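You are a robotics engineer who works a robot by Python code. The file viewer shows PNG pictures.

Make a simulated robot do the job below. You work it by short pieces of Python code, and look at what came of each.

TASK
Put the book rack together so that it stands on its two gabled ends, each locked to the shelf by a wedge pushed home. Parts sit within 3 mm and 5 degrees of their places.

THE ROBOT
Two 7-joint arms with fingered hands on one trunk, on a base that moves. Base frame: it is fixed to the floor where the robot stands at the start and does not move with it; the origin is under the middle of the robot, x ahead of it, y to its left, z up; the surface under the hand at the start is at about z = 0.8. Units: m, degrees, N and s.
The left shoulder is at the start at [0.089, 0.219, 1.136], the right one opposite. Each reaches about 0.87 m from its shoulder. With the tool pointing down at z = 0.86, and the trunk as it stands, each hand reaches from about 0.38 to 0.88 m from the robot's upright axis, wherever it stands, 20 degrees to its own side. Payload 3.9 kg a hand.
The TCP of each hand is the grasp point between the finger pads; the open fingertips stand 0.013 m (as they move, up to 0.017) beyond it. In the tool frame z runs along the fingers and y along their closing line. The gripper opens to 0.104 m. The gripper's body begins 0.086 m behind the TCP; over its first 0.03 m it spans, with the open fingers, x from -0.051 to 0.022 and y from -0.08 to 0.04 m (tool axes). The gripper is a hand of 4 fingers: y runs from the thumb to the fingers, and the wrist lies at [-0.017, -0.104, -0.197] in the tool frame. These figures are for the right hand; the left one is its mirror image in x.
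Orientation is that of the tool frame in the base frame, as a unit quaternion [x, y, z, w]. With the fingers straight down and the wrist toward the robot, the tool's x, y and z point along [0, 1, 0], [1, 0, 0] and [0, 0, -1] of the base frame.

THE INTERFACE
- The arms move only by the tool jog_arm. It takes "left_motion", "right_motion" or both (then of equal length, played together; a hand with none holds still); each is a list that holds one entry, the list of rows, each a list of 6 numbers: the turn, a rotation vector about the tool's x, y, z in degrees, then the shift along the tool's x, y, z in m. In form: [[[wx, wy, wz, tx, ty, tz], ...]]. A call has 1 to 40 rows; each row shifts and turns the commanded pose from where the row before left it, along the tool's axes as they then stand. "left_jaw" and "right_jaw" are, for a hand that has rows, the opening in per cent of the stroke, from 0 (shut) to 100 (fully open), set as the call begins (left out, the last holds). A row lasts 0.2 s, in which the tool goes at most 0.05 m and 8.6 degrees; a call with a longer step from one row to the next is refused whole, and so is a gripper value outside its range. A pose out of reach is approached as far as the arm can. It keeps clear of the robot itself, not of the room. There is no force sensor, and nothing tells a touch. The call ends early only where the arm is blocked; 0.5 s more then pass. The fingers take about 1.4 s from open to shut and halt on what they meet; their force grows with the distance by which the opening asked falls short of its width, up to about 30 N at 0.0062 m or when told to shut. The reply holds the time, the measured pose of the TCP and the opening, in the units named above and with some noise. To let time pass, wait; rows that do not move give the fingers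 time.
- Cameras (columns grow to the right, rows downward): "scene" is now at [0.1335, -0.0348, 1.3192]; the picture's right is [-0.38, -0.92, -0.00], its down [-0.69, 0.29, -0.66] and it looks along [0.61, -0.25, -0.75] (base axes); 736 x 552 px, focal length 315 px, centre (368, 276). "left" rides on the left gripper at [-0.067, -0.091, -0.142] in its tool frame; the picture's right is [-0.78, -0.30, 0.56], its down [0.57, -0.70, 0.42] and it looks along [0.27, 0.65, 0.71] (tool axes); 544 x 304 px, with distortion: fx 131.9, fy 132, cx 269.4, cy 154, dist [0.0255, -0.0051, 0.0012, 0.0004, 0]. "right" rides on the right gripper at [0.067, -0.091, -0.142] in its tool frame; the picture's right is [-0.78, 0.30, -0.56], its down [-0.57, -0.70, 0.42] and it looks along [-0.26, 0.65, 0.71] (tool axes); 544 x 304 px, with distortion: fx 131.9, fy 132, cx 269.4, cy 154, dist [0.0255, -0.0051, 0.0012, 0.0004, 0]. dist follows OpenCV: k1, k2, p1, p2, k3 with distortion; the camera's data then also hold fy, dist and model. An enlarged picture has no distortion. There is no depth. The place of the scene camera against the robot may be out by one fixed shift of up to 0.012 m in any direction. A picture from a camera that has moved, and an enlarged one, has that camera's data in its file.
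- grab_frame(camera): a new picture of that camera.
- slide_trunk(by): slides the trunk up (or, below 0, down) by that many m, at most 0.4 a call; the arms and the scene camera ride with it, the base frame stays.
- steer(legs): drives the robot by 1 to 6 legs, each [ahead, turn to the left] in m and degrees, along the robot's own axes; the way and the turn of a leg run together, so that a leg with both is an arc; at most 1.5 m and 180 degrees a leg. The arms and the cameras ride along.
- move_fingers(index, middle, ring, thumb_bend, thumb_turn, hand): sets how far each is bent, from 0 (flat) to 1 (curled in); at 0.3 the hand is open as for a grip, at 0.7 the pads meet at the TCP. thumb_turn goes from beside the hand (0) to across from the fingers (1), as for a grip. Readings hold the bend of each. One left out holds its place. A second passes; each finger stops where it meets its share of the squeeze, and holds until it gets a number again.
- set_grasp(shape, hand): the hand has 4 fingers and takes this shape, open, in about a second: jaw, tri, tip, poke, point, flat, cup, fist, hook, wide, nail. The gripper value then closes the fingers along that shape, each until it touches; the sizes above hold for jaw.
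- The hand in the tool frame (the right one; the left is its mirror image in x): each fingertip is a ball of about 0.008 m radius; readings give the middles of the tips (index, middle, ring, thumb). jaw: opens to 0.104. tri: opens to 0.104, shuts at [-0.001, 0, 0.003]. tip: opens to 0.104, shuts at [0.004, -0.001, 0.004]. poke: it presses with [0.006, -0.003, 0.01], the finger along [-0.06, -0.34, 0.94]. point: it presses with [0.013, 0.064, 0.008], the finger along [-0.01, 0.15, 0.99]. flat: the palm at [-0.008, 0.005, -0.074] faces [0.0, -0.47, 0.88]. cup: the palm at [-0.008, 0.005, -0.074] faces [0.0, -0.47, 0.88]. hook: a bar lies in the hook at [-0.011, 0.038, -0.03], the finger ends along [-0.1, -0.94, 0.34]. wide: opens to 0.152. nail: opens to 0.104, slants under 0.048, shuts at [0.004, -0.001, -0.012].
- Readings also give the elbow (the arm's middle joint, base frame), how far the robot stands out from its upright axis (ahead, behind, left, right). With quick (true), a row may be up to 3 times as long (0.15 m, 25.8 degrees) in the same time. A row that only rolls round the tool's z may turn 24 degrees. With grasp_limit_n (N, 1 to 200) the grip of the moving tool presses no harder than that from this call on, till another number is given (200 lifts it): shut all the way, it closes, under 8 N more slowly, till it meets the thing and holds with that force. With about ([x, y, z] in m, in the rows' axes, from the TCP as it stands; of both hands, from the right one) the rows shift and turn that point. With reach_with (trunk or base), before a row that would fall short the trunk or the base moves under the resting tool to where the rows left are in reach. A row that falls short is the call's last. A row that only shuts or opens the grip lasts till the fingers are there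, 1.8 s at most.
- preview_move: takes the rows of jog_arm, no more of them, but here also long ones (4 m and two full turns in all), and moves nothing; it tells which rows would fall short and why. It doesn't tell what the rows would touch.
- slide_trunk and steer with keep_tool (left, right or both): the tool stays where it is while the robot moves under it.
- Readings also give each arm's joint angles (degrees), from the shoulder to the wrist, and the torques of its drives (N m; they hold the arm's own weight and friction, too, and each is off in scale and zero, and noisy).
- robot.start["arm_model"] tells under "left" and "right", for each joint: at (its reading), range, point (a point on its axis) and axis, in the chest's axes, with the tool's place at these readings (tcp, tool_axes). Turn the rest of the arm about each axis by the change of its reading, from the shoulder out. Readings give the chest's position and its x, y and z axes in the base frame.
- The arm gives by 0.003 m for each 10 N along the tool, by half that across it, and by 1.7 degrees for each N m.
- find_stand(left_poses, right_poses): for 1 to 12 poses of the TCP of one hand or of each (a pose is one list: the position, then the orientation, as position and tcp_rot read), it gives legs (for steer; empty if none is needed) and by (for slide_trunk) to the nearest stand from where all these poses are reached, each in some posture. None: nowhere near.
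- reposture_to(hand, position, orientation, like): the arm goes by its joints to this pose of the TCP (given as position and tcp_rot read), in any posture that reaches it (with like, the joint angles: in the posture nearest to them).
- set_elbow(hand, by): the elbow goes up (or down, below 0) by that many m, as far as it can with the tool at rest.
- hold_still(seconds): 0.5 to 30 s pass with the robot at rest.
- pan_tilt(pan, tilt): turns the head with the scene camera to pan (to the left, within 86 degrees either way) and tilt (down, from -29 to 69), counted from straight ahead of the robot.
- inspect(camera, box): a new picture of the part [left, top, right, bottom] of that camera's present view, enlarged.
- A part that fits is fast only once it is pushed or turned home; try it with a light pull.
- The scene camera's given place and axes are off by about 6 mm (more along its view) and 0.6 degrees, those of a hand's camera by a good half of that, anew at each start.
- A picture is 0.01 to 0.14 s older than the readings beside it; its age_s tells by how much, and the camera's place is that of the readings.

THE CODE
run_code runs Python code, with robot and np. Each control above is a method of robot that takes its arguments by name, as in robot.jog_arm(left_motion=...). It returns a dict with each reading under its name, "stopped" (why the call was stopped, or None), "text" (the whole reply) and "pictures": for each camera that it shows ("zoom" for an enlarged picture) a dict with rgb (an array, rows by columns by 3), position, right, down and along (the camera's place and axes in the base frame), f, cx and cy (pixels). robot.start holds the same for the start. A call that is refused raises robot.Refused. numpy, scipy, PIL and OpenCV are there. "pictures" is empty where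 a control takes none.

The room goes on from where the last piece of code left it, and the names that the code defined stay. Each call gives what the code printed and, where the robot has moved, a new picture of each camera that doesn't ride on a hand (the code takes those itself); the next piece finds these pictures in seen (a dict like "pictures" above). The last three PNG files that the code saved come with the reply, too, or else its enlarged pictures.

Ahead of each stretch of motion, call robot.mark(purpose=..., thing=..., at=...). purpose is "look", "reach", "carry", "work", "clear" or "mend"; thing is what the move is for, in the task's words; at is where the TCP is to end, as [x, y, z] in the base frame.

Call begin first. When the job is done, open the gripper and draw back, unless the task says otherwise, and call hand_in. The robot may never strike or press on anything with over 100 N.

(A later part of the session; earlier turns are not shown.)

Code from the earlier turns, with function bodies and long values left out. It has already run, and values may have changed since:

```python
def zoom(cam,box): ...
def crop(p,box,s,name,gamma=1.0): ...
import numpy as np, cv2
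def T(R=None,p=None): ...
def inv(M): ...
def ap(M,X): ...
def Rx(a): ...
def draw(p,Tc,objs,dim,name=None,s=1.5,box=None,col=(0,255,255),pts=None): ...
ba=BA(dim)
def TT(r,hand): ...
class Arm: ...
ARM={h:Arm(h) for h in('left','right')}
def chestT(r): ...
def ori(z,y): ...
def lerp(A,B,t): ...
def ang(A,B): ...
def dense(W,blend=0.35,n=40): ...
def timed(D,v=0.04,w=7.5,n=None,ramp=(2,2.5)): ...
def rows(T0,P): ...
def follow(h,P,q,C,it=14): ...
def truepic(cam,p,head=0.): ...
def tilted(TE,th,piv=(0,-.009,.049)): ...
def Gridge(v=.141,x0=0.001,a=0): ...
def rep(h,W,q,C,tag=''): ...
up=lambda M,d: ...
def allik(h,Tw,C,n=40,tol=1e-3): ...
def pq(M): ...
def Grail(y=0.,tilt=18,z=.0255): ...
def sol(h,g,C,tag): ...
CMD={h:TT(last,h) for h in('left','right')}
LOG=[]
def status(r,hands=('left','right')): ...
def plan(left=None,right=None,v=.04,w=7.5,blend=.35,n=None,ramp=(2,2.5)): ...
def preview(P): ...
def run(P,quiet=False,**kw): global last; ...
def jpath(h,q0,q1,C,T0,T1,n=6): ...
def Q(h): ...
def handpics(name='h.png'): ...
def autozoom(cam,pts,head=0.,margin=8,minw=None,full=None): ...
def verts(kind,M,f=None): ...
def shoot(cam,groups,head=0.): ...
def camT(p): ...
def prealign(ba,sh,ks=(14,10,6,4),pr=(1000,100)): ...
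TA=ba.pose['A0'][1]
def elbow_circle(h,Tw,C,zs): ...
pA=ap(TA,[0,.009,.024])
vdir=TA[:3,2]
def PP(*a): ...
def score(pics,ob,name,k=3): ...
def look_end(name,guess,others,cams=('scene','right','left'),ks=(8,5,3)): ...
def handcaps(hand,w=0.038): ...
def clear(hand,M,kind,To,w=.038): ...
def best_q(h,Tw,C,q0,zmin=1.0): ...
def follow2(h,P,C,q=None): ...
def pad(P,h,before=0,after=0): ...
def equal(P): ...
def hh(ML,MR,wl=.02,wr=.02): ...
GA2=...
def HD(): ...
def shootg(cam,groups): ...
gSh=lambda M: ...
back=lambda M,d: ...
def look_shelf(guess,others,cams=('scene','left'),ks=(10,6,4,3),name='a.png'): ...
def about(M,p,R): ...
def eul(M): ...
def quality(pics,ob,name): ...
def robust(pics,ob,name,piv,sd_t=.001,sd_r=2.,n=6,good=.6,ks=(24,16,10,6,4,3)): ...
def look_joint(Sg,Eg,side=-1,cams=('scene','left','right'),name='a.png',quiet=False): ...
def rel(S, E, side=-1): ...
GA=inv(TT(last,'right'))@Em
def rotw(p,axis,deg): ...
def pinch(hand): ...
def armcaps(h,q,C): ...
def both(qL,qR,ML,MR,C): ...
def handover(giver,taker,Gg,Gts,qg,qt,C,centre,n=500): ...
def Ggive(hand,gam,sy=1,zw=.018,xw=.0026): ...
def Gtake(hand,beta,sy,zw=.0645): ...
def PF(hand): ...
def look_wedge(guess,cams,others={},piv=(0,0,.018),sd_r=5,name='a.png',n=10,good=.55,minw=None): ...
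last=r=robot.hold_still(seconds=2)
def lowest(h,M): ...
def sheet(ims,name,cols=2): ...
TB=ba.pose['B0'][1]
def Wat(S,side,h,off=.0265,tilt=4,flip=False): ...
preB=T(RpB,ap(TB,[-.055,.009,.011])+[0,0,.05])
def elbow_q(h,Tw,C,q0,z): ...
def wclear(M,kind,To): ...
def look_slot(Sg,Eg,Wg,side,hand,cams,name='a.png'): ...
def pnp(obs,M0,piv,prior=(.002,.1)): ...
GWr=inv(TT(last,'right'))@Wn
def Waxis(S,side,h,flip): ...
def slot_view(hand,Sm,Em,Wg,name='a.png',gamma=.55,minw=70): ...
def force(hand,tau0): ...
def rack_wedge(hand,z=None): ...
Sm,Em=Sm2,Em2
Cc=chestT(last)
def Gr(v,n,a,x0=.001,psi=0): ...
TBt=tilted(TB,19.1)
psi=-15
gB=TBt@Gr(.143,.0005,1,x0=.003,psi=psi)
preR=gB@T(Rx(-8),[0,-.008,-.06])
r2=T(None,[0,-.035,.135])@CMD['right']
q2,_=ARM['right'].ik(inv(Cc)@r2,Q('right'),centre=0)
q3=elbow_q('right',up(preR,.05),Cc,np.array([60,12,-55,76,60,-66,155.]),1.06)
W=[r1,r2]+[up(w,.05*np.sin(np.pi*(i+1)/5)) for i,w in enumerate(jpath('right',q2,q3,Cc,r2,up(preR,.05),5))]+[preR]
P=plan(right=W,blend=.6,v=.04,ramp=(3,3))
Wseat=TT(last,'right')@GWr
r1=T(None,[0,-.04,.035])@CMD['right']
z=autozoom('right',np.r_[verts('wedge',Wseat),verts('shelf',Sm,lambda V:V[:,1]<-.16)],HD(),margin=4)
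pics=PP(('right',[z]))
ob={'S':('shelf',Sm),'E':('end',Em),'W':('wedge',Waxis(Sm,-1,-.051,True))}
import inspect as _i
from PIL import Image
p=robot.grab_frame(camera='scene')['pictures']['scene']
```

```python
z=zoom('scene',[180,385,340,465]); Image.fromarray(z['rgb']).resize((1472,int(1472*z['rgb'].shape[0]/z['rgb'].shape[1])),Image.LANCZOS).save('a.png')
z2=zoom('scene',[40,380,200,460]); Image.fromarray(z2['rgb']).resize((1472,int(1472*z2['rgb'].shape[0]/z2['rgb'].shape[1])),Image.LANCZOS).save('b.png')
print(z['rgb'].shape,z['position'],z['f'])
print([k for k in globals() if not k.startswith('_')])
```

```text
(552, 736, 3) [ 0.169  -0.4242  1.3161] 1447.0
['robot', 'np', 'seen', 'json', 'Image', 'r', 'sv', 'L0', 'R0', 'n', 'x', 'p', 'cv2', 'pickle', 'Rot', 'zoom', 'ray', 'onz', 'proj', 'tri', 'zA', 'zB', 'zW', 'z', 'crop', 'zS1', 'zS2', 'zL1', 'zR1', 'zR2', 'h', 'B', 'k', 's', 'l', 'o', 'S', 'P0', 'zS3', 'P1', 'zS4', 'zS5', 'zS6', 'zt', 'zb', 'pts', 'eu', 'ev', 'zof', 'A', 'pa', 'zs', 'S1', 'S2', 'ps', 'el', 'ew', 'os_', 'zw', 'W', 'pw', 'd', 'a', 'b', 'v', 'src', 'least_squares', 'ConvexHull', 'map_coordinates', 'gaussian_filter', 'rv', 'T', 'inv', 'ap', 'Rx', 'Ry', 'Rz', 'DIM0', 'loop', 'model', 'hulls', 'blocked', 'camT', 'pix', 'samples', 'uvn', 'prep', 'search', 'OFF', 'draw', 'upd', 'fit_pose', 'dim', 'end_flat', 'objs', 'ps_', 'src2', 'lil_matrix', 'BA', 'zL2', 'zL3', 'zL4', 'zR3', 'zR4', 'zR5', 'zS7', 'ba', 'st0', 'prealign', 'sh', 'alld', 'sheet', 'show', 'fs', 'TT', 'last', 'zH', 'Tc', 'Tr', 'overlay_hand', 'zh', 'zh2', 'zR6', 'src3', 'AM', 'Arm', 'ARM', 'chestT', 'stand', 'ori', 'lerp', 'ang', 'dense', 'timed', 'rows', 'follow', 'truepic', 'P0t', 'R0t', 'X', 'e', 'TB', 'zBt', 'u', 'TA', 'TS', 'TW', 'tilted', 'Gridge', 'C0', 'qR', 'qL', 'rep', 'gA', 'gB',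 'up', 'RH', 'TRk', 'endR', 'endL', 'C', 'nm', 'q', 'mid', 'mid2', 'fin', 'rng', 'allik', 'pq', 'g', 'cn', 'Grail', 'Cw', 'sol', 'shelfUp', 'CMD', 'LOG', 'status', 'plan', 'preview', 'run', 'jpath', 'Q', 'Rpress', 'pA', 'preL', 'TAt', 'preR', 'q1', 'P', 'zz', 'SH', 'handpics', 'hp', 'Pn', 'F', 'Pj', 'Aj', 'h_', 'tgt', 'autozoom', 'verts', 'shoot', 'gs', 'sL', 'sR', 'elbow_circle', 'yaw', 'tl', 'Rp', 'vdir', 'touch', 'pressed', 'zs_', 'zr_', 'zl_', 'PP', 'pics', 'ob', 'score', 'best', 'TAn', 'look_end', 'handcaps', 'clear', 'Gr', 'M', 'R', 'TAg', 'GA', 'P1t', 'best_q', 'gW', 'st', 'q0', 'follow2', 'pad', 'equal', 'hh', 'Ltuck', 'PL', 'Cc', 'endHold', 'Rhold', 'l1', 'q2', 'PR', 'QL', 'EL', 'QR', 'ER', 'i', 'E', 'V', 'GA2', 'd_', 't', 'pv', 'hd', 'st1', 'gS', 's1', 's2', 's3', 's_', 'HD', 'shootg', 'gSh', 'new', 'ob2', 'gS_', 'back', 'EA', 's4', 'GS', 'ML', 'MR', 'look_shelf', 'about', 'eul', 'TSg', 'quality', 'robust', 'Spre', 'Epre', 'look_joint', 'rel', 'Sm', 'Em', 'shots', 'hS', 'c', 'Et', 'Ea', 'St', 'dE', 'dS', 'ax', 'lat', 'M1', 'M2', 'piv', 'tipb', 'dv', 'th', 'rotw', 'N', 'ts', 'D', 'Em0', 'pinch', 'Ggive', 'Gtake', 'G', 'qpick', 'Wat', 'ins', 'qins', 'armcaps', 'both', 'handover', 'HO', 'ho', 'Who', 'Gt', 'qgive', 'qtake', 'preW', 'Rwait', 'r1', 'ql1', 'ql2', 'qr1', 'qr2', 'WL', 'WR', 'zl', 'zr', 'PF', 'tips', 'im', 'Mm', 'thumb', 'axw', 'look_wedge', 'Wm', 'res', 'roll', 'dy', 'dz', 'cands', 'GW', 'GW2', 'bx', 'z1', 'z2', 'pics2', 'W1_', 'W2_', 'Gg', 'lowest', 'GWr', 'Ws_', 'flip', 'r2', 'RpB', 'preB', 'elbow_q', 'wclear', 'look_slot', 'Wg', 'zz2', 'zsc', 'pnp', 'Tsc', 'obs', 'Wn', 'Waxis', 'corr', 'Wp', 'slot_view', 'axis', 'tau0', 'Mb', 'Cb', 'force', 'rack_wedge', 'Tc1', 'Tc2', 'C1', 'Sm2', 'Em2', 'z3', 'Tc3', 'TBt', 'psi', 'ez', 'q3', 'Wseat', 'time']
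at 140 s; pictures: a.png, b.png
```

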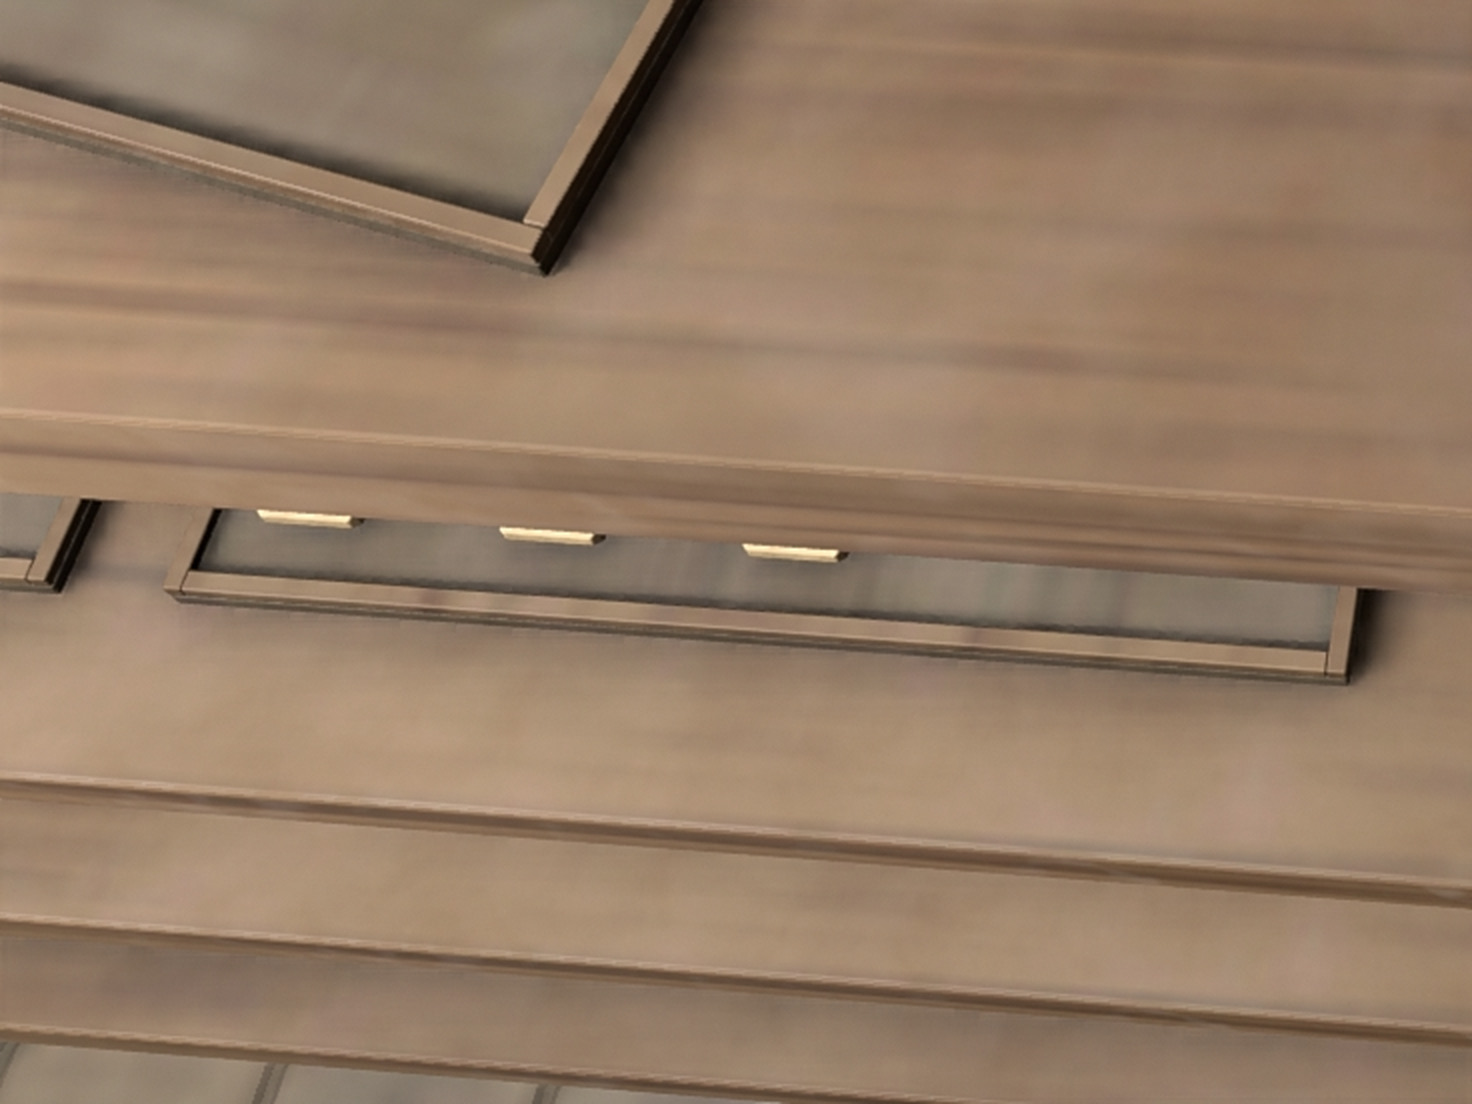

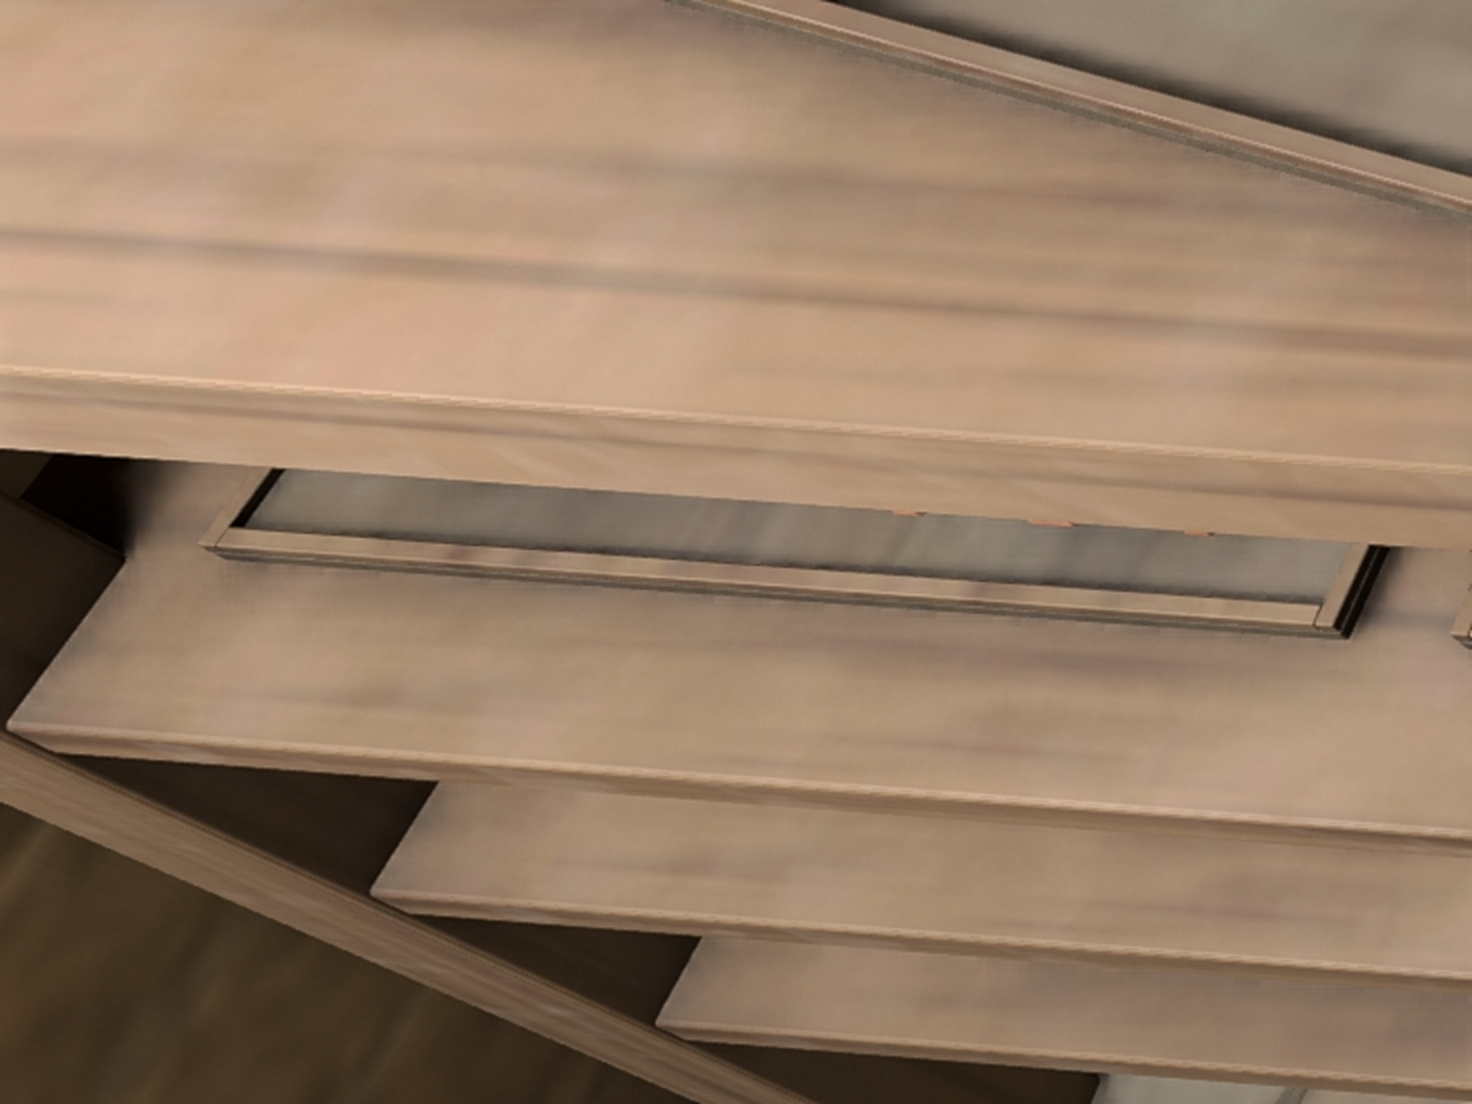

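```python
np.set_printoptions(precision=4,suppress=True,linewidth=160)
print('TA',TA,'TB',TB,sep='\n')
print('pA',pA, ap(inv(TA),pA))
for n in ['touch','pressed']:
    v=globals()[n]; print(n,v if np.ndim(v)==1 else (inv(TA)@v))
print(vdir)
print('preB in TB',inv(TB)@preB)
print('gB',gB,'preR',preR,q3,sep='\n')
print('GA',GA, 'GA2',GA2,sep='\n')
print(last['text'])
for i,l in enumerate(LOG[:14]): print(i,l['text'][:420].replace('\n',' '))
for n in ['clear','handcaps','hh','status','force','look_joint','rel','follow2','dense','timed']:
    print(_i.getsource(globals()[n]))
```

```text
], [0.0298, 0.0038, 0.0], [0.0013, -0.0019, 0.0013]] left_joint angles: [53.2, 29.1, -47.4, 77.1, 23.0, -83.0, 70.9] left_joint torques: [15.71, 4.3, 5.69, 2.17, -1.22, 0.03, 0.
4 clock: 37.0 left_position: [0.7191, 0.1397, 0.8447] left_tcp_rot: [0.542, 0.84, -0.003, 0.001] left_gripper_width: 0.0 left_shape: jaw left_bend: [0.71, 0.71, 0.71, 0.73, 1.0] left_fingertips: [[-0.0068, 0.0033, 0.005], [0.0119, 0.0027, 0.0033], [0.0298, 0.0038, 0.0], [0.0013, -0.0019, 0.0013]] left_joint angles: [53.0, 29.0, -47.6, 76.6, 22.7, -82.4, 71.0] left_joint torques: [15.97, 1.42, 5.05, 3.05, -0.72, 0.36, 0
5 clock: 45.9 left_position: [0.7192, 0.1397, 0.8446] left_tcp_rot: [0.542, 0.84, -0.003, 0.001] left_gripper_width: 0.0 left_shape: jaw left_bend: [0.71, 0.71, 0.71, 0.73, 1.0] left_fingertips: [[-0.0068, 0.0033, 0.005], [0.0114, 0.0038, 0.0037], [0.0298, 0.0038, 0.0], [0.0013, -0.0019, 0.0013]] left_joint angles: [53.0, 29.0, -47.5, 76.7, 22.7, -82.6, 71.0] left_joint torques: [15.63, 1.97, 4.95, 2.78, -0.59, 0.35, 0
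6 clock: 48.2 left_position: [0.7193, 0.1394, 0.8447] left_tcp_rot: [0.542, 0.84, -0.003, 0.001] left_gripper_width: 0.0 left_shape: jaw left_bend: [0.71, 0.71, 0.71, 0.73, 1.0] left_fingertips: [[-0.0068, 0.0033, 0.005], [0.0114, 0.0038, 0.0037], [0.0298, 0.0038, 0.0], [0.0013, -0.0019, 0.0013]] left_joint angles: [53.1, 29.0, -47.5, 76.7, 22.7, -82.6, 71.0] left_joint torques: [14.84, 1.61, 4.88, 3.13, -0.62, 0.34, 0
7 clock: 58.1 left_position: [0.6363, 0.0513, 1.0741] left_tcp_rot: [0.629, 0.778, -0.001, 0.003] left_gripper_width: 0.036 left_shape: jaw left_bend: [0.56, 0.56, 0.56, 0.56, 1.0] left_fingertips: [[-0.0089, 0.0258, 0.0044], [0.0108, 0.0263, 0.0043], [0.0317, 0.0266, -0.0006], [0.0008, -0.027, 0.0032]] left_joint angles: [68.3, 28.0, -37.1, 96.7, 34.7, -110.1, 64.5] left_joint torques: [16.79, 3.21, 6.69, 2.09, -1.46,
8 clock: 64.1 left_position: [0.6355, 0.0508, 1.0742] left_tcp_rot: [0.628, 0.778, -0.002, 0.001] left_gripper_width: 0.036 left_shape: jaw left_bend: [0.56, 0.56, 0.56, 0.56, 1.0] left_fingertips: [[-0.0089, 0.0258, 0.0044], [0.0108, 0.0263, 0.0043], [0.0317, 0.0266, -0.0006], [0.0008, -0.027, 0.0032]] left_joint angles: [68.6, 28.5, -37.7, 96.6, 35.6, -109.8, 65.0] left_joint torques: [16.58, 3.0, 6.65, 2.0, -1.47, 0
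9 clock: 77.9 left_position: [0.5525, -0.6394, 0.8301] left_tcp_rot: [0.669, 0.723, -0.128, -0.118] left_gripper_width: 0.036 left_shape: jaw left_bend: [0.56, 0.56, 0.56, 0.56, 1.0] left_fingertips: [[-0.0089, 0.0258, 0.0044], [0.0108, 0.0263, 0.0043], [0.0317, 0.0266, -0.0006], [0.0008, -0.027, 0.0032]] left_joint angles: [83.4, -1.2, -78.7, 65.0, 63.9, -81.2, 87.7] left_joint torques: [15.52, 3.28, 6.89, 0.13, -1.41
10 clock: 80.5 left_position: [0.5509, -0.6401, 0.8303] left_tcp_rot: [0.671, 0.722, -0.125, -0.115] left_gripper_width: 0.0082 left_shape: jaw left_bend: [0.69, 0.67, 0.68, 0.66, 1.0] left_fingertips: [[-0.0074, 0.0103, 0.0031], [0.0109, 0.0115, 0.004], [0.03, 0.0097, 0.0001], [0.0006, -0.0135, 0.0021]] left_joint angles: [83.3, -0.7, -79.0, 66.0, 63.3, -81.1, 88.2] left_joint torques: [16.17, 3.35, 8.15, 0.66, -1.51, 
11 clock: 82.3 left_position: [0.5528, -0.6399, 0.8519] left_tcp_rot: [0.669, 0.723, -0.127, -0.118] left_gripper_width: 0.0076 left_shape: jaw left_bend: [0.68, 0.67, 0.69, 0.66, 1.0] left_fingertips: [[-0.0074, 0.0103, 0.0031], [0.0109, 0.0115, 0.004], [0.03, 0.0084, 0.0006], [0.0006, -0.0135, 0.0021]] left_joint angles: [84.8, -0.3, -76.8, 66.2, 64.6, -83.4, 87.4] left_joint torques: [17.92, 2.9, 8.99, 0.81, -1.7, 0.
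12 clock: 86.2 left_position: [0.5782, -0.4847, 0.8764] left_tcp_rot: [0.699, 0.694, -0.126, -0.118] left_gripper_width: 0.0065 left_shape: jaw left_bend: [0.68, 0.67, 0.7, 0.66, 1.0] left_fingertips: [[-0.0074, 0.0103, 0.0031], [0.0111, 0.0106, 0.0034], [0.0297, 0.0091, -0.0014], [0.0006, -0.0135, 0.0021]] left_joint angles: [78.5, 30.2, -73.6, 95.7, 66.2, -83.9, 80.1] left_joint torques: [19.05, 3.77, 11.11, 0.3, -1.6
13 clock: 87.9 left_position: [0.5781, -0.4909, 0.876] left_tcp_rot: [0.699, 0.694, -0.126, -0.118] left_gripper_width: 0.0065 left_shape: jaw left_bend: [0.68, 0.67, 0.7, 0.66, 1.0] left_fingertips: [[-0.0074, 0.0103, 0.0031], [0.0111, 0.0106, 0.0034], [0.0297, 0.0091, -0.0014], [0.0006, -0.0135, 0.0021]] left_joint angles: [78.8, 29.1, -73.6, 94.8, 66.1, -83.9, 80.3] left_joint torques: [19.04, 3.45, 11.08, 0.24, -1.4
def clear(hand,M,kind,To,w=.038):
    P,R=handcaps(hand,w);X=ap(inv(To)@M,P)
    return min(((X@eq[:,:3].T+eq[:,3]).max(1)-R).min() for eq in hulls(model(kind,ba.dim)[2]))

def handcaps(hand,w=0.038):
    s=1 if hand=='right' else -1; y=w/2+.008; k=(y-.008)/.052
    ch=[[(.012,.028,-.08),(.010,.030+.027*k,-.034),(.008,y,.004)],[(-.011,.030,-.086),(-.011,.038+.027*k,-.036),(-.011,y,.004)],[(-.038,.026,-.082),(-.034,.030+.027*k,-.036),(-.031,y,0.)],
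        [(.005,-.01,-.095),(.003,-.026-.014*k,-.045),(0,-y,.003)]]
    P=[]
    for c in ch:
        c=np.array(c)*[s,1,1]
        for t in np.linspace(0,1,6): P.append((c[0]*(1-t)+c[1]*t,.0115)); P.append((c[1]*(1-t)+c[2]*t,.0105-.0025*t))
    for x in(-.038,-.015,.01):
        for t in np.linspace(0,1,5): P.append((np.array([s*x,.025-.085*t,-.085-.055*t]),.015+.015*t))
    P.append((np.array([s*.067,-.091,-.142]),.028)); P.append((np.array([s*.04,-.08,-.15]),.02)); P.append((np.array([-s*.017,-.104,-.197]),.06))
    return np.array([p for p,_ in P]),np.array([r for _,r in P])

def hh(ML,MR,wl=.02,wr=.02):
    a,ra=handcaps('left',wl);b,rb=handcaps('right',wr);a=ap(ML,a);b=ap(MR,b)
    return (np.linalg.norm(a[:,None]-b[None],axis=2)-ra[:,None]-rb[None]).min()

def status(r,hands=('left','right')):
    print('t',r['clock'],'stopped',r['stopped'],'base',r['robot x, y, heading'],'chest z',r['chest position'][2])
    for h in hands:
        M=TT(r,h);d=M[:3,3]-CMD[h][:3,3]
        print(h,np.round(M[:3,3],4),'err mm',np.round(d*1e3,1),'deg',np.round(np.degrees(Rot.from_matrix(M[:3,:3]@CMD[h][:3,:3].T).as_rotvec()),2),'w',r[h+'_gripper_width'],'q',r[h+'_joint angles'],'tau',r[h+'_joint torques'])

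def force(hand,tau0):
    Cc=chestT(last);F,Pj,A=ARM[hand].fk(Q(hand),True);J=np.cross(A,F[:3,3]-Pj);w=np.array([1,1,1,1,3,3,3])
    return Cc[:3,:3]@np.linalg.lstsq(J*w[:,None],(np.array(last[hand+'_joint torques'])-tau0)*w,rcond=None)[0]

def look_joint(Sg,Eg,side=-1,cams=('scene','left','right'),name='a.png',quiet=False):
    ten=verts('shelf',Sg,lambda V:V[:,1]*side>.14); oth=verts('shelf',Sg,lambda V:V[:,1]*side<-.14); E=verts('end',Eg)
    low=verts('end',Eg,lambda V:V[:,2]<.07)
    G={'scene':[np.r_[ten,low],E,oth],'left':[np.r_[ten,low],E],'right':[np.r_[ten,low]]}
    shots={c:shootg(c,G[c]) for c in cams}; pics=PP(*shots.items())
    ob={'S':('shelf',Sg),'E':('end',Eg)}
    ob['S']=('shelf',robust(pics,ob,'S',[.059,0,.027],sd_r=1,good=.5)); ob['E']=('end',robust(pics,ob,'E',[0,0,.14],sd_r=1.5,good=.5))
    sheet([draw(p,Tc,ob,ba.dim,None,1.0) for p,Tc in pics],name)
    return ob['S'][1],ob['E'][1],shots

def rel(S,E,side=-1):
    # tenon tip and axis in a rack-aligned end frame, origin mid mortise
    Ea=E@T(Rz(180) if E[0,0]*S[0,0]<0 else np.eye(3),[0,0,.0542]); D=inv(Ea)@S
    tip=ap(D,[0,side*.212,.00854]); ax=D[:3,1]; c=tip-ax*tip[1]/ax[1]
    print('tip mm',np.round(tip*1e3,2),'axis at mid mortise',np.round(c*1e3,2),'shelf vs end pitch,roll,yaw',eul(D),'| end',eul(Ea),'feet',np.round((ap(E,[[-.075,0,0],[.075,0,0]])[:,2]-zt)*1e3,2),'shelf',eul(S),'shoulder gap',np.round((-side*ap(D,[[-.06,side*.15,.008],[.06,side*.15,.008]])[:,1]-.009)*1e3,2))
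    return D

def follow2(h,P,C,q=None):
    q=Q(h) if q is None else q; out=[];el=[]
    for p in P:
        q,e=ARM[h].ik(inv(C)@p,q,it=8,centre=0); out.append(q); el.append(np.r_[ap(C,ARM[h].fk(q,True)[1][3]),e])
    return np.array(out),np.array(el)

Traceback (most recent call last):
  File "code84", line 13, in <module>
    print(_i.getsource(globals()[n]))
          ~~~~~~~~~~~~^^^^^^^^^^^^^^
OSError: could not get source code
at 140 s; pictures: none, as the robot has not moved
```

```python
print('TB',TB,sep='\n')
print('pA',pA, ap(inv(TA),pA))
for n in ['touch','pressed']:
    v=globals()[n]; print(n,v if np.ndim(v)==1 else (inv(TA)@v))
print(vdir)
print('preB in TB',inv(TB)@preB)
print('gB',gB,'preR',preR,q3,sep='\n')
print('GA',GA, 'GA2',GA2,sep='\n')
print(last['text'])
for i,l in enumerate(LOG[:7]): print(i,l['clock'],l['left_position'],l['right_position'],l['right_gripper_width'])
print(ba.dim)
```

```text
TB
[[ 0.9607  0.0003 -0.2777  0.6616]
 [-0.2777 -0.0001 -0.9607 -0.0612]
 [-0.0003  1.      0.      0.8311]
 [ 0.      0.      0.      1.    ]]
pA [0.7166 0.13   0.8423] [0.    0.009 0.024]
touch [[-0.645   0.7641  0.0002 -0.    ]
 [-0.0002  0.     -1.      0.0208]
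 [-0.7641 -0.645   0.0002  0.023 ]
 [ 0.      0.      0.      1.    ]]
pressed [[-0.645   0.7641  0.0002 -0.    ]
 [-0.0002  0.     -1.      0.0128]
 [-0.7641 -0.645   0.0002  0.0185]
 [ 0.      0.      0.      1.    ]]
[-0.2785 -0.9604 -0.0002]
preB in TB [[-0.5169  0.8561  0.0003 -0.055 ]
 [-0.0001  0.0003 -1.      0.059 ]
 [-0.8561 -0.5169 -0.      0.011 ]
 [ 0.      0.      0.      1.    ]]
gB
[[ 0.9958 -0.0912  0.0031  0.6271]
 [-0.0333 -0.3308  0.9431 -0.1915]
 [-0.085  -0.9393 -0.3324  0.8619]
 [ 0.      0.      0.      1.    ]]
preR
[[ 0.9958 -0.0908 -0.0096  0.6276]
 [-0.0333 -0.4588  0.8879 -0.2454]
 [-0.085  -0.8839 -0.4599  0.8893]
 [ 0.      0.      0.      1.    ]]
[ 73.1905  18.9452 -51.7334  76.5615  83.4645 -82.8746 159.3055]
GA
[[ 0.9987  0.0434  0.0252 -0.002 ]
 [ 0.0436 -0.999  -0.0061  0.003 ]
 [ 0.0249  0.0072 -0.9997  0.1425]
 [ 0.      0.      0.      1.    ]]
GA2
[[ 0.9992  0.0348  0.0218 -0.0008]
 [ 0.0351 -0.9993 -0.0149  0.0038]
 [ 0.0213  0.0156 -0.9997  0.1443]
 [ 0.      0.      0.      1.    ]]
clock: 140.3
left_position: [0.6051, -0.0568, 0.8909]
left_tcp_rot: [0.61, 0.793, 0.0, 0.001]
left_gripper_width: 0.0005
left_shape: tip
left_bend: [0.71, 1.0, 1.0, 0.7, 1.0]
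left_fingertips: [[-0.0075, 0.0008, 0.0042], [0.0111, -0.0018, -0.0571], [0.0301, -0.0048, -0.064], [0.0018, -0.0056, 0.0022]]
left_joint angles: [70.2, 95.1, -86.0, 119.6, 53.4, -49.7, 73.7]
left_joint torques: [10.74, 5.38, 7.98, -1.88, -1.4, 0.29, 0.24]
left_elbow: [0.1892, 0.0717, 1.1803]
right_position: [0.5301, -0.7737, 0.9156]
right_tcp_rot: [0.795, 0.566, 0.141, -0.165]
right_gripper_width: 0.0236
right_shape: tip
right_bend: [0.63, 0.93, 0.95, 0.61, 1.0]
right_fingertips: [[0.0076, 0.0172, 0.0036], [-0.0114, -0.0033, -0.0465], [-0.03, -0.0068, -0.0538], [0.0013, -0.0197, 0.0032]]
right_joint angles: [3.3, 130.3, -27.9, 130.7, 86.6, -12.2, 73.4]
right_joint torques: [11.28, 10.5, 5.99, -4.9, -0.82, 0.52, 0.09]
right_elbow: [0.1251, -0.8715, 1.2909]
right joints allow a turn about the tool's z of: [130.0, 0.0]
trunk travel left (down, up): [-0.566, 0.374]
robot x, y, heading: [0.0255, -0.4218, 1.1]
stands out: [0.63, 0.244, 0.568, 0.528]
chest position: [0.0255, -0.4215, 1.1132]
chest axes: [[0.9998, 0.0179, 0.0], [-0.0179, 0.9998, 0.0004], [0.0, -0.0004, 1.0]]
head pan, tilt: [-2.9, 45.1]
0 8.0 [0.6555, 0.1218, 0.934] [0.6388, -0.1717, 0.9315] 0.0386
1 12.4 [0.6677, 0.1031, 0.9364] [0.6442, -0.1651, 0.9298] 0.0386
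2 24.7 [0.7149, 0.1333, 0.8566] [0.6704, -0.0304, 0.895] 0.0386
3 26.6 [0.7173, 0.1378, 0.8483] [0.6702, -0.0305, 0.8949] 0.0386
4 37.0 [0.7191, 0.1397, 0.8447] [0.67, -0.0299, 0.8952] 0.0386
5 45.9 [0.7192, 0.1397, 0.8446] [0.6849, 0.0245, 0.8661] 0.0386
6 48.2 [0.7193, 0.1394, 0.8447] [0.6852, 0.0245, 0.8661] 0.0144
{'W': np.float64(74.95599295117181), 'fi': np.float64(44.29888237094457), 'aw': np.float64(27.917712133758183), 'ah': np.float64(18.018828848609814), 'hs': np.float64(135.04983842433487), 'H': np.float64(174.99078058796064), 'rw': np.float64(13.940537514869632), 'T': np.float64(17.575709025852184), 'mw': np.float64(25.20351436289464), 'm0': np.float64(44.81823032850789), 'm1': np.float64(63.51377514158727), 'Ws': np.float64(65.08315877387192), 'L': np.float64(150.06874208537977), 'Ts': np.float64(17.225942690712632), 'wt': np.float64(24.97020022553557), 'lt': np.float64(62.386347624645325), 'c': 2.5, 'h0': np.float64(16.0587513257818), 'h1': np.float64(35.56376948204354), 'hw': np.float64(6.453429918498214), 'tr': np.float64(11.831102458977266), 'hr': np.float64(21.389093845298248), 'ri': np.float64(1.243942702942361), 'Lw': np.float64(75.53198973968222), 'wh': np.float64(10.32054438776702), 'wp': np.float64(5.47680205534322), 'tw': np.float64(5.78441749237994), 'sk': np.float64(-0.0008842675851815636), 'wc': 2.0}
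at 140 s; pictures: none, as the robot has not moved
```

```python
Cc=chestT(last); q0=Q('right')
u1=T(CMD['right'][:3,:3],[.53,-.775,1.0])
qa,_=ARM['right'].ik(inv(Cc)@u1,q0)
tg=up(preR,.05)
qb=elbow_q('right',tg,Cc,q3,1.08)
mid=jpath('right',qa,qb,Cc,u1,tg,6)
mid=[up(m,.05*np.sin(np.pi*(i+1)/6)) for i,m in enumerate(mid)]
P=plan(right=[u1]+mid+[preR],v=.042,w=7.8)
print(len(P['right']))
cl=[(clear('right',m,'end',Em,.024),clear('right',m,'shelf',Sm,.024),clear('right',m,'end',TB,.024),hh(CMD['left'],m)) for m in P['right']]
for m,c in zip(P['right'],cl): print(m[:3,3],np.round(np.array(c)*1e3))
pv=preview(P); print(pv)
```

```text
20
[ 0.529  -0.7756  0.9269] [ 44.  35. 515. 557.]
[ 0.5294 -0.7753  0.958 ] [ 47.  59. 515. 560.]
[ 0.5359 -0.7693  0.9975] [ 46.  88. 510. 564.]
[ 0.5612 -0.7454  1.0114] [ 25.  88. 491. 556.]
[ 0.5866 -0.7195  1.0202] [ 36.  81. 464. 531.]
[ 0.6102 -0.6883  1.0267] [ 49.  65. 428. 501.]
[ 0.6325 -0.6545  1.0317] [ 63.  53. 389. 471.]
[ 0.6504 -0.6172  1.0329] [ 68.  53. 352. 438.]
[ 0.6656 -0.5786  1.032 ] [ 70.  62. 320. 404.]
[ 0.6759 -0.5387  1.028 ] [ 73.  70. 285. 370.]
[ 0.6816 -0.4982  1.0211] [ 85.  90. 249. 334.]
[ 0.6846 -0.4578  1.0129] [103.  83. 211. 299.]
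[ 0.6816 -0.4179  1.002 ] [132.  83. 173. 263.]
[ 0.6763 -0.3785  0.9901] [155.  53. 148. 228.]
[ 0.6671 -0.3403  0.9772] [166.  46. 108. 194.]
[ 0.6528 -0.3041  0.963 ] [166.  45.  92. 161.]
[ 0.6375 -0.2684  0.9486] [208.  63.  74. 132.]
[ 0.6276 -0.2454  0.9225] [236.  66.  52. 125.]
[ 0.6276 -0.2454  0.8976] [239.  52.  29. 141.]
[ 0.6276 -0.2454  0.8893] [240.  47.  21. 146.]
{'right': 20} every row is in reach
right fingertips at the last pose, as now bent (base frame): [[0.631, -0.248, 0.873], [0.615, -0.283, 0.915], [0.597, -0.288, 0.924], [0.628, -0.232, 0.907]]
{'stopped': None, 'text': 'every row is in reach\nright fingertips at the last pose, as now bent (base frame): [[0.631, -0.248, 0.873], [0.615, -0.283, 0.915], [0.597, -0.288, 0.924], [0.628, -0.232, 0.907]]', 'every row is in reach': '', 'right fingertips at the last pose, as now bent (base frame)': [[0.631, -0.248, 0.873], [0.615, -0.283, 0.915], [0.597, -0.288, 0.924], [0.628, -0.232, 0.907]], 'pictures': {}}
at 140 s; pictures: scene
```

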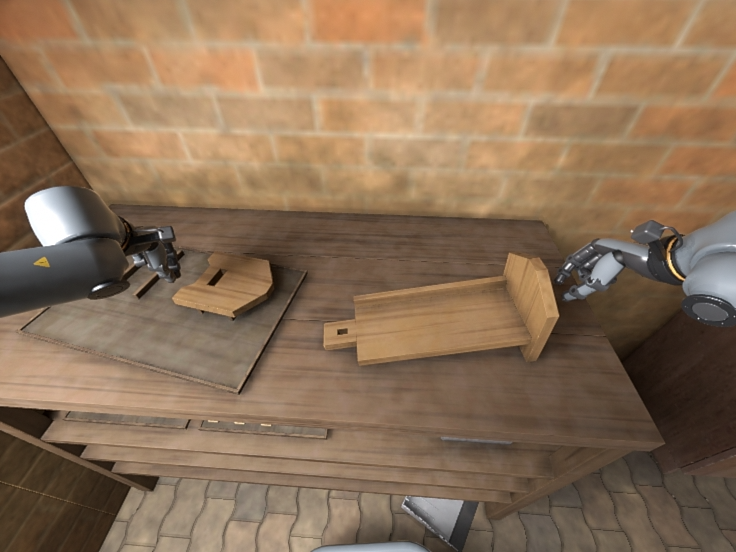

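```python
robot.mark(purpose='reach',thing='second gabled end',at=[float(x) for x in gB[:3,3]])
r=run(P)
if not r['stopped']:
    last=robot.set_grasp(shape='jaw',hand='right'); status(last); print(last['right_elbow'],last['right_fingertips'])
    TBn,pics=look_end('B',[TB],{},cams=('scene','right','left'))
    print(inv(TB)@TBn)
    handpics()
```

```text
t 144.8 stopped None base [0.0255, -0.4218, 1.1] chest z 1.1096
right [ 0.6236 -0.2429  0.8897] err mm [-4.   2.5  0.4] deg [0.16 0.18 0.42] w 0.0236 q [70.4, 18.8, -55.9, 76.0, 83.0, -77.9, 157.3] tau [27.14, 3.55, 6.82, 4.8, -0.89, 0.41, 0.12]
t 145.7 stopped None base [0.0255, -0.4218, 1.1] chest z 1.1096
left [ 0.6062 -0.0567  0.89  ] err mm [ 0.5 -0.2 -0.1] deg [-0.14 -0.18 -0.14] w 0.0005 q [73.0, 95.3, -88.8, 119.8, 53.8, -49.4, 73.8] tau [11.4, 5.42, 8.34, -1.71, -1.35, 0.23, 0.29]
right [ 0.6236 -0.2432  0.8899] err mm [-4.   2.2  0.6] deg [0.16 0.08 0.36] w 0.0931 q [70.4, 18.8, -55.9, 76.1, 82.9, -77.9, 157.4] tau [27.7, 4.26, 7.01, 4.87, -0.74, 0.32, 0.08]
[0.3961, -0.6419, 1.0435] [[0.0117, 0.0544, 0.0041], [-0.0116, 0.0533, 0.0045], [-0.034, 0.0542, 0.0024], [-0.0001, -0.0589, 0.0013]]
B n 588 med 0.48 in 0.91 sd mm [0.06 0.07 0.05] deg [0.04 0.05 0.06] moved [-0.  -0.1  0.1] [-0.  -0.   0.1]
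[[ 1.     -0.0014 -0.0003 -0.    ]
 [ 0.0014  1.      0.0005 -0.0001]
 [ 0.0003 -0.0005  1.      0.0001]
 [ 0.      0.      0.      1.    ]]
at 152 s; pictures: scene, a.png, h.png
```

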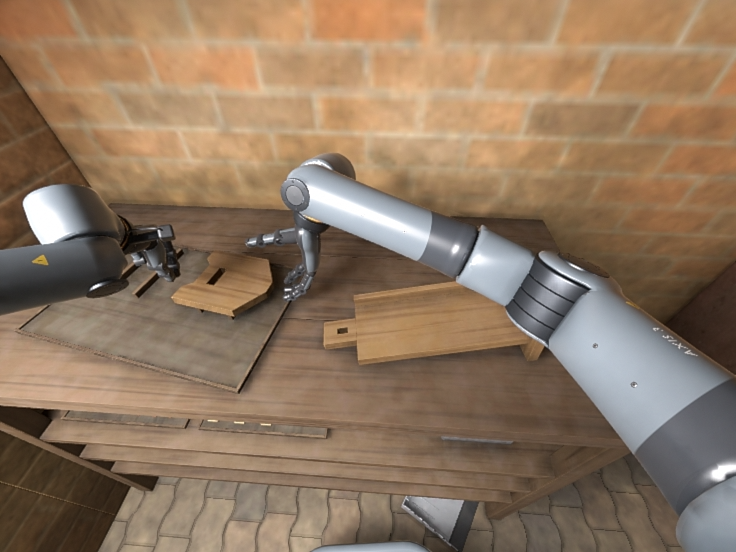

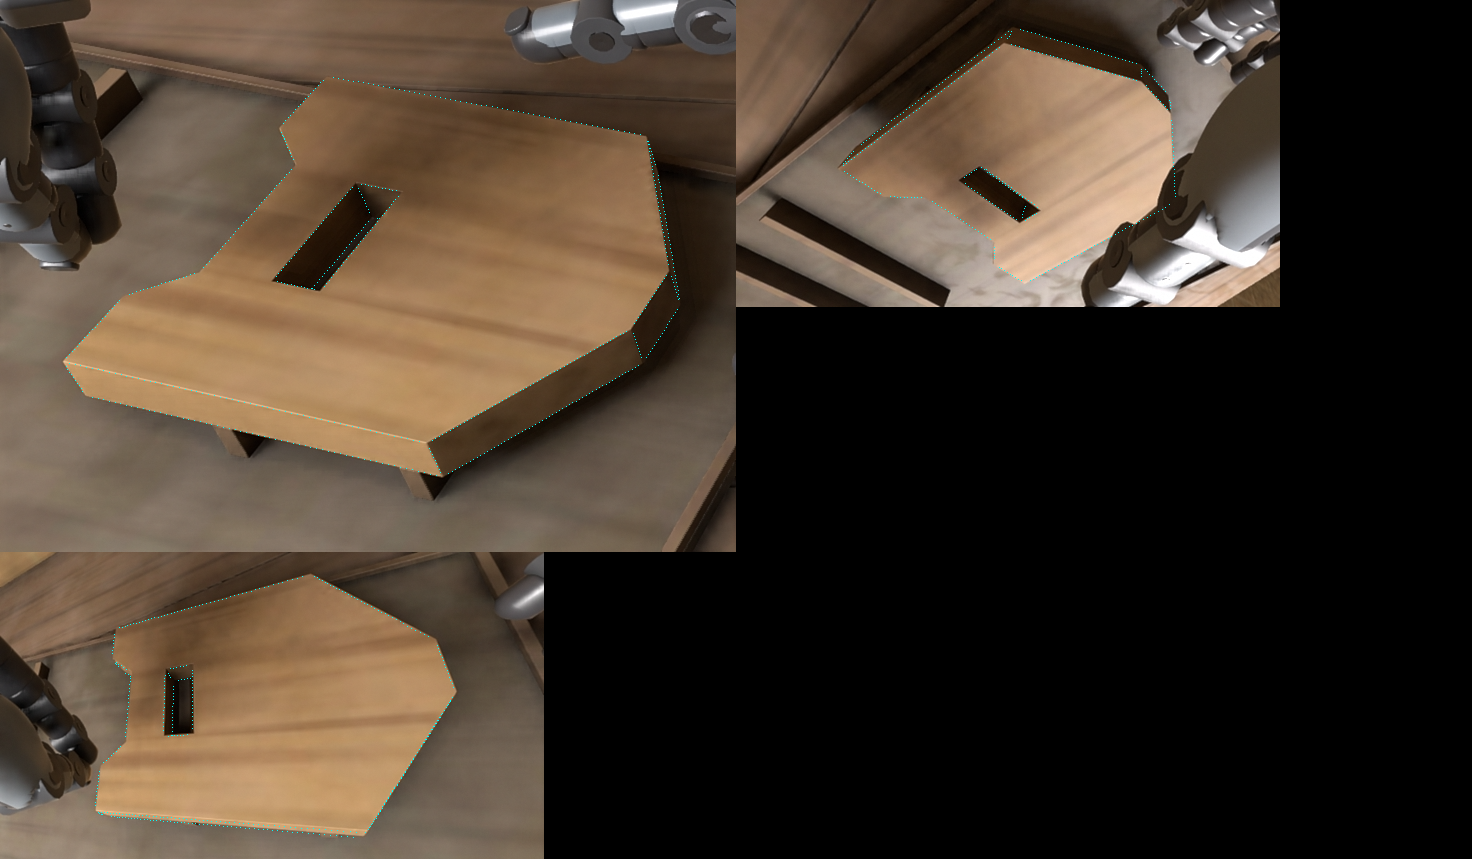

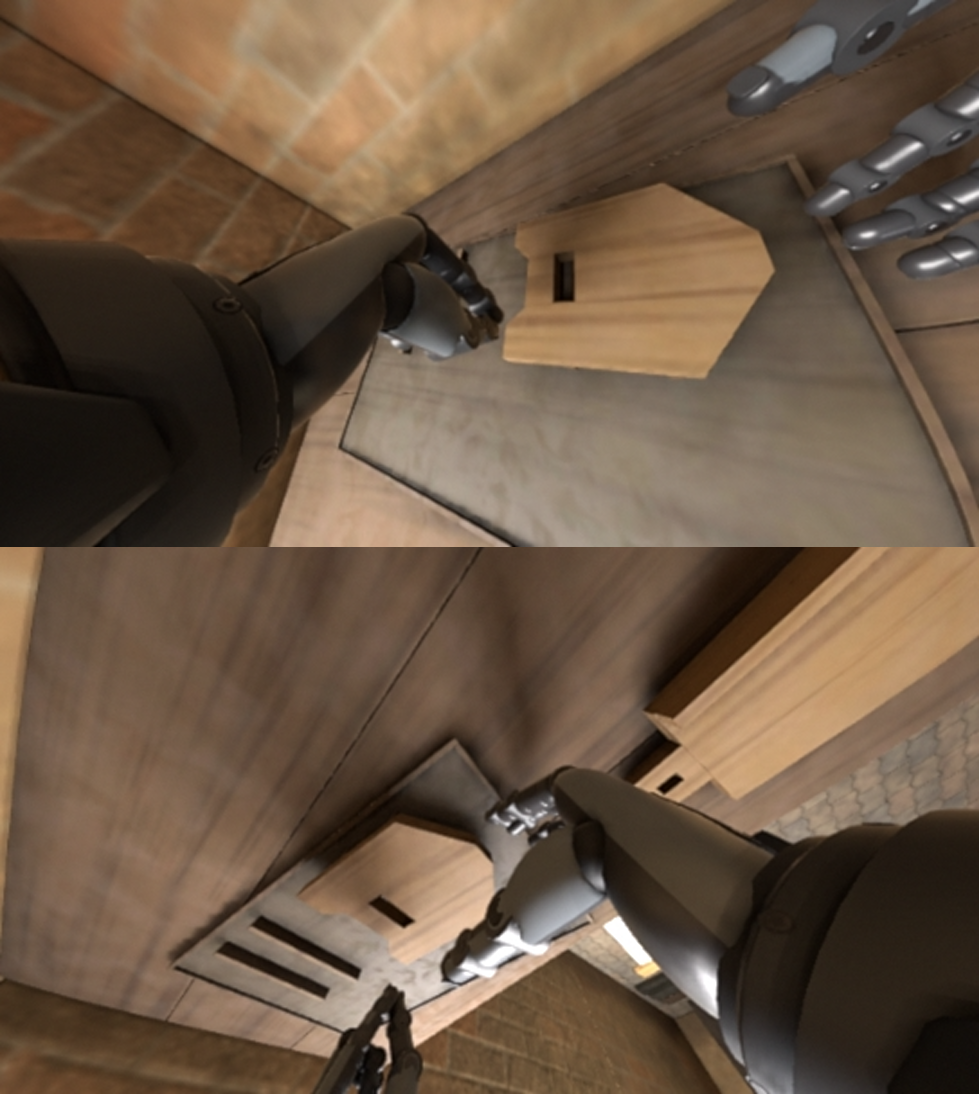

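```python
z1=zoom('right',[310,190,400,250]); z2=zoom('right',[440,30,544,150])
sheet([cv2.resize(z1['rgb'],None,fx=1.6,fy=1.6),cv2.resize(z2['rgb'],None,fx=1.6,fy=1.6)],'a.png')
print(z1['position'],z1['along'])
```

```text
[ 0.7015 -0.3301  1.0289] [-0.3343  0.3471 -0.8762]
at 155 s; pictures: a.png
```

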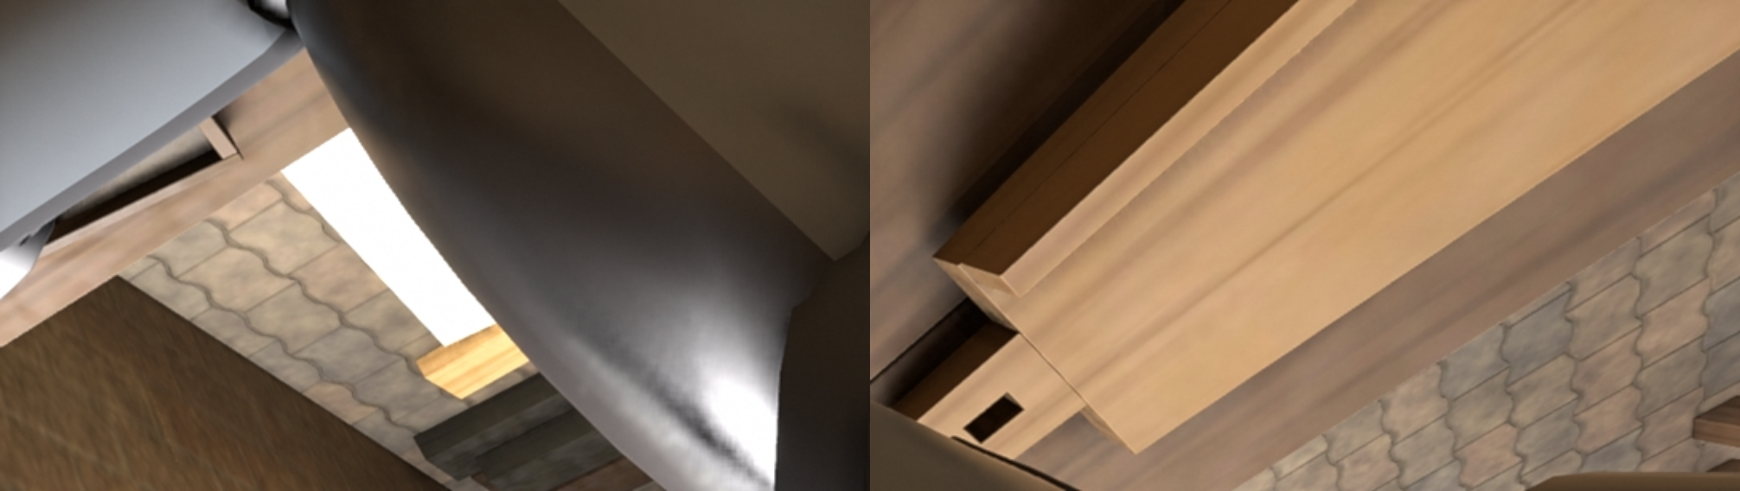

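```python
CMD['right']=TT(last,'right')
Rb=(inv(TB)@preB)[:3,:3]
tB=TB@T(Rb,[-.055,.023,.0115]); pB=TB@T(Rb,[-.055,.0072,.0062])
Pa=plan(left=[tB],v=.02,ramp=(1,1)); 
seq=Pa['left']+[lerp(tB,pB,t) for t in (.3,.6,.85,1)]
nearR=gB@T(Rx(-8),[0,-.006,-.054])
P={'left':seq,'right':[lerp(CMD['right'],nearR,t) for t in np.linspace(0,1,len(seq)+1)[1:]]}
print(len(seq),[np.round(m[2,3],4) for m in seq])
robot.mark(purpose='work',thing='second gabled end',at=[float(x) for x in pB[:3,3]])
r=run(P,right_jaw=38)
print(r['left_fingertips'])
TBg,pics=look_end('B',[tilted(TB,a) for a in np.arange(4,22,1.)],{},cams=('scene','right','left'))
D=inv(TB)@TBg; print(D,eul(D))
```

```text
7 [np.float64(0.8811), np.float64(0.8631), np.float64(0.8541), np.float64(0.8494), np.float64(0.8447), np.float64(0.8407), np.float64(0.8383)]
t 157.5 stopped None base [0.0255, -0.4218, 1.1] chest z 1.1201
left [ 0.6075 -0.0533  0.8418] err mm [ 0.5 -1.4  3.5] deg [-0.26 -0.52 -0.3 ] w 0.0005 q [65.8, 91.1, -90.1, 115.5, 44.3, -44.3, 79.8] tau [8.84, 5.61, 4.93, -0.59, -0.43, -0.09, 0.13]
right [ 0.6291 -0.24    0.8862] err mm [1.7 0.4 0.7] deg [-0.27  0.17  0.02] w 0.0402 q [70.5, 17.1, -56.6, 73.1, 82.2, -77.1, 156.4] tau [27.54, 3.44, 6.6, 4.81, -0.82, 0.35, 0.11]
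[[-0.007, 0.0013, 0.002], [0.0111, -0.0018, -0.0571], [0.0301, -0.0048, -0.064], [0.0018, -0.0056, 0.0022]]
B n 479 med 0.41 in 0.88 sd mm [0.06 0.05 0.05] deg [0.04 0.05 0.05] moved [ 0.2 -0.1 -0.5] [-0.1 -0.1  0.1]
[[ 1.     -0.0013 -0.0019  0.0003]
 [ 0.0018  0.9448  0.3275 -0.0168]
 [ 0.0013 -0.3275  0.9448 -0.0007]
 [ 0.      0.      0.      1.    ]] [-19.12  -0.09   0.09]
at 158 s; pictures: scene, a.png
```

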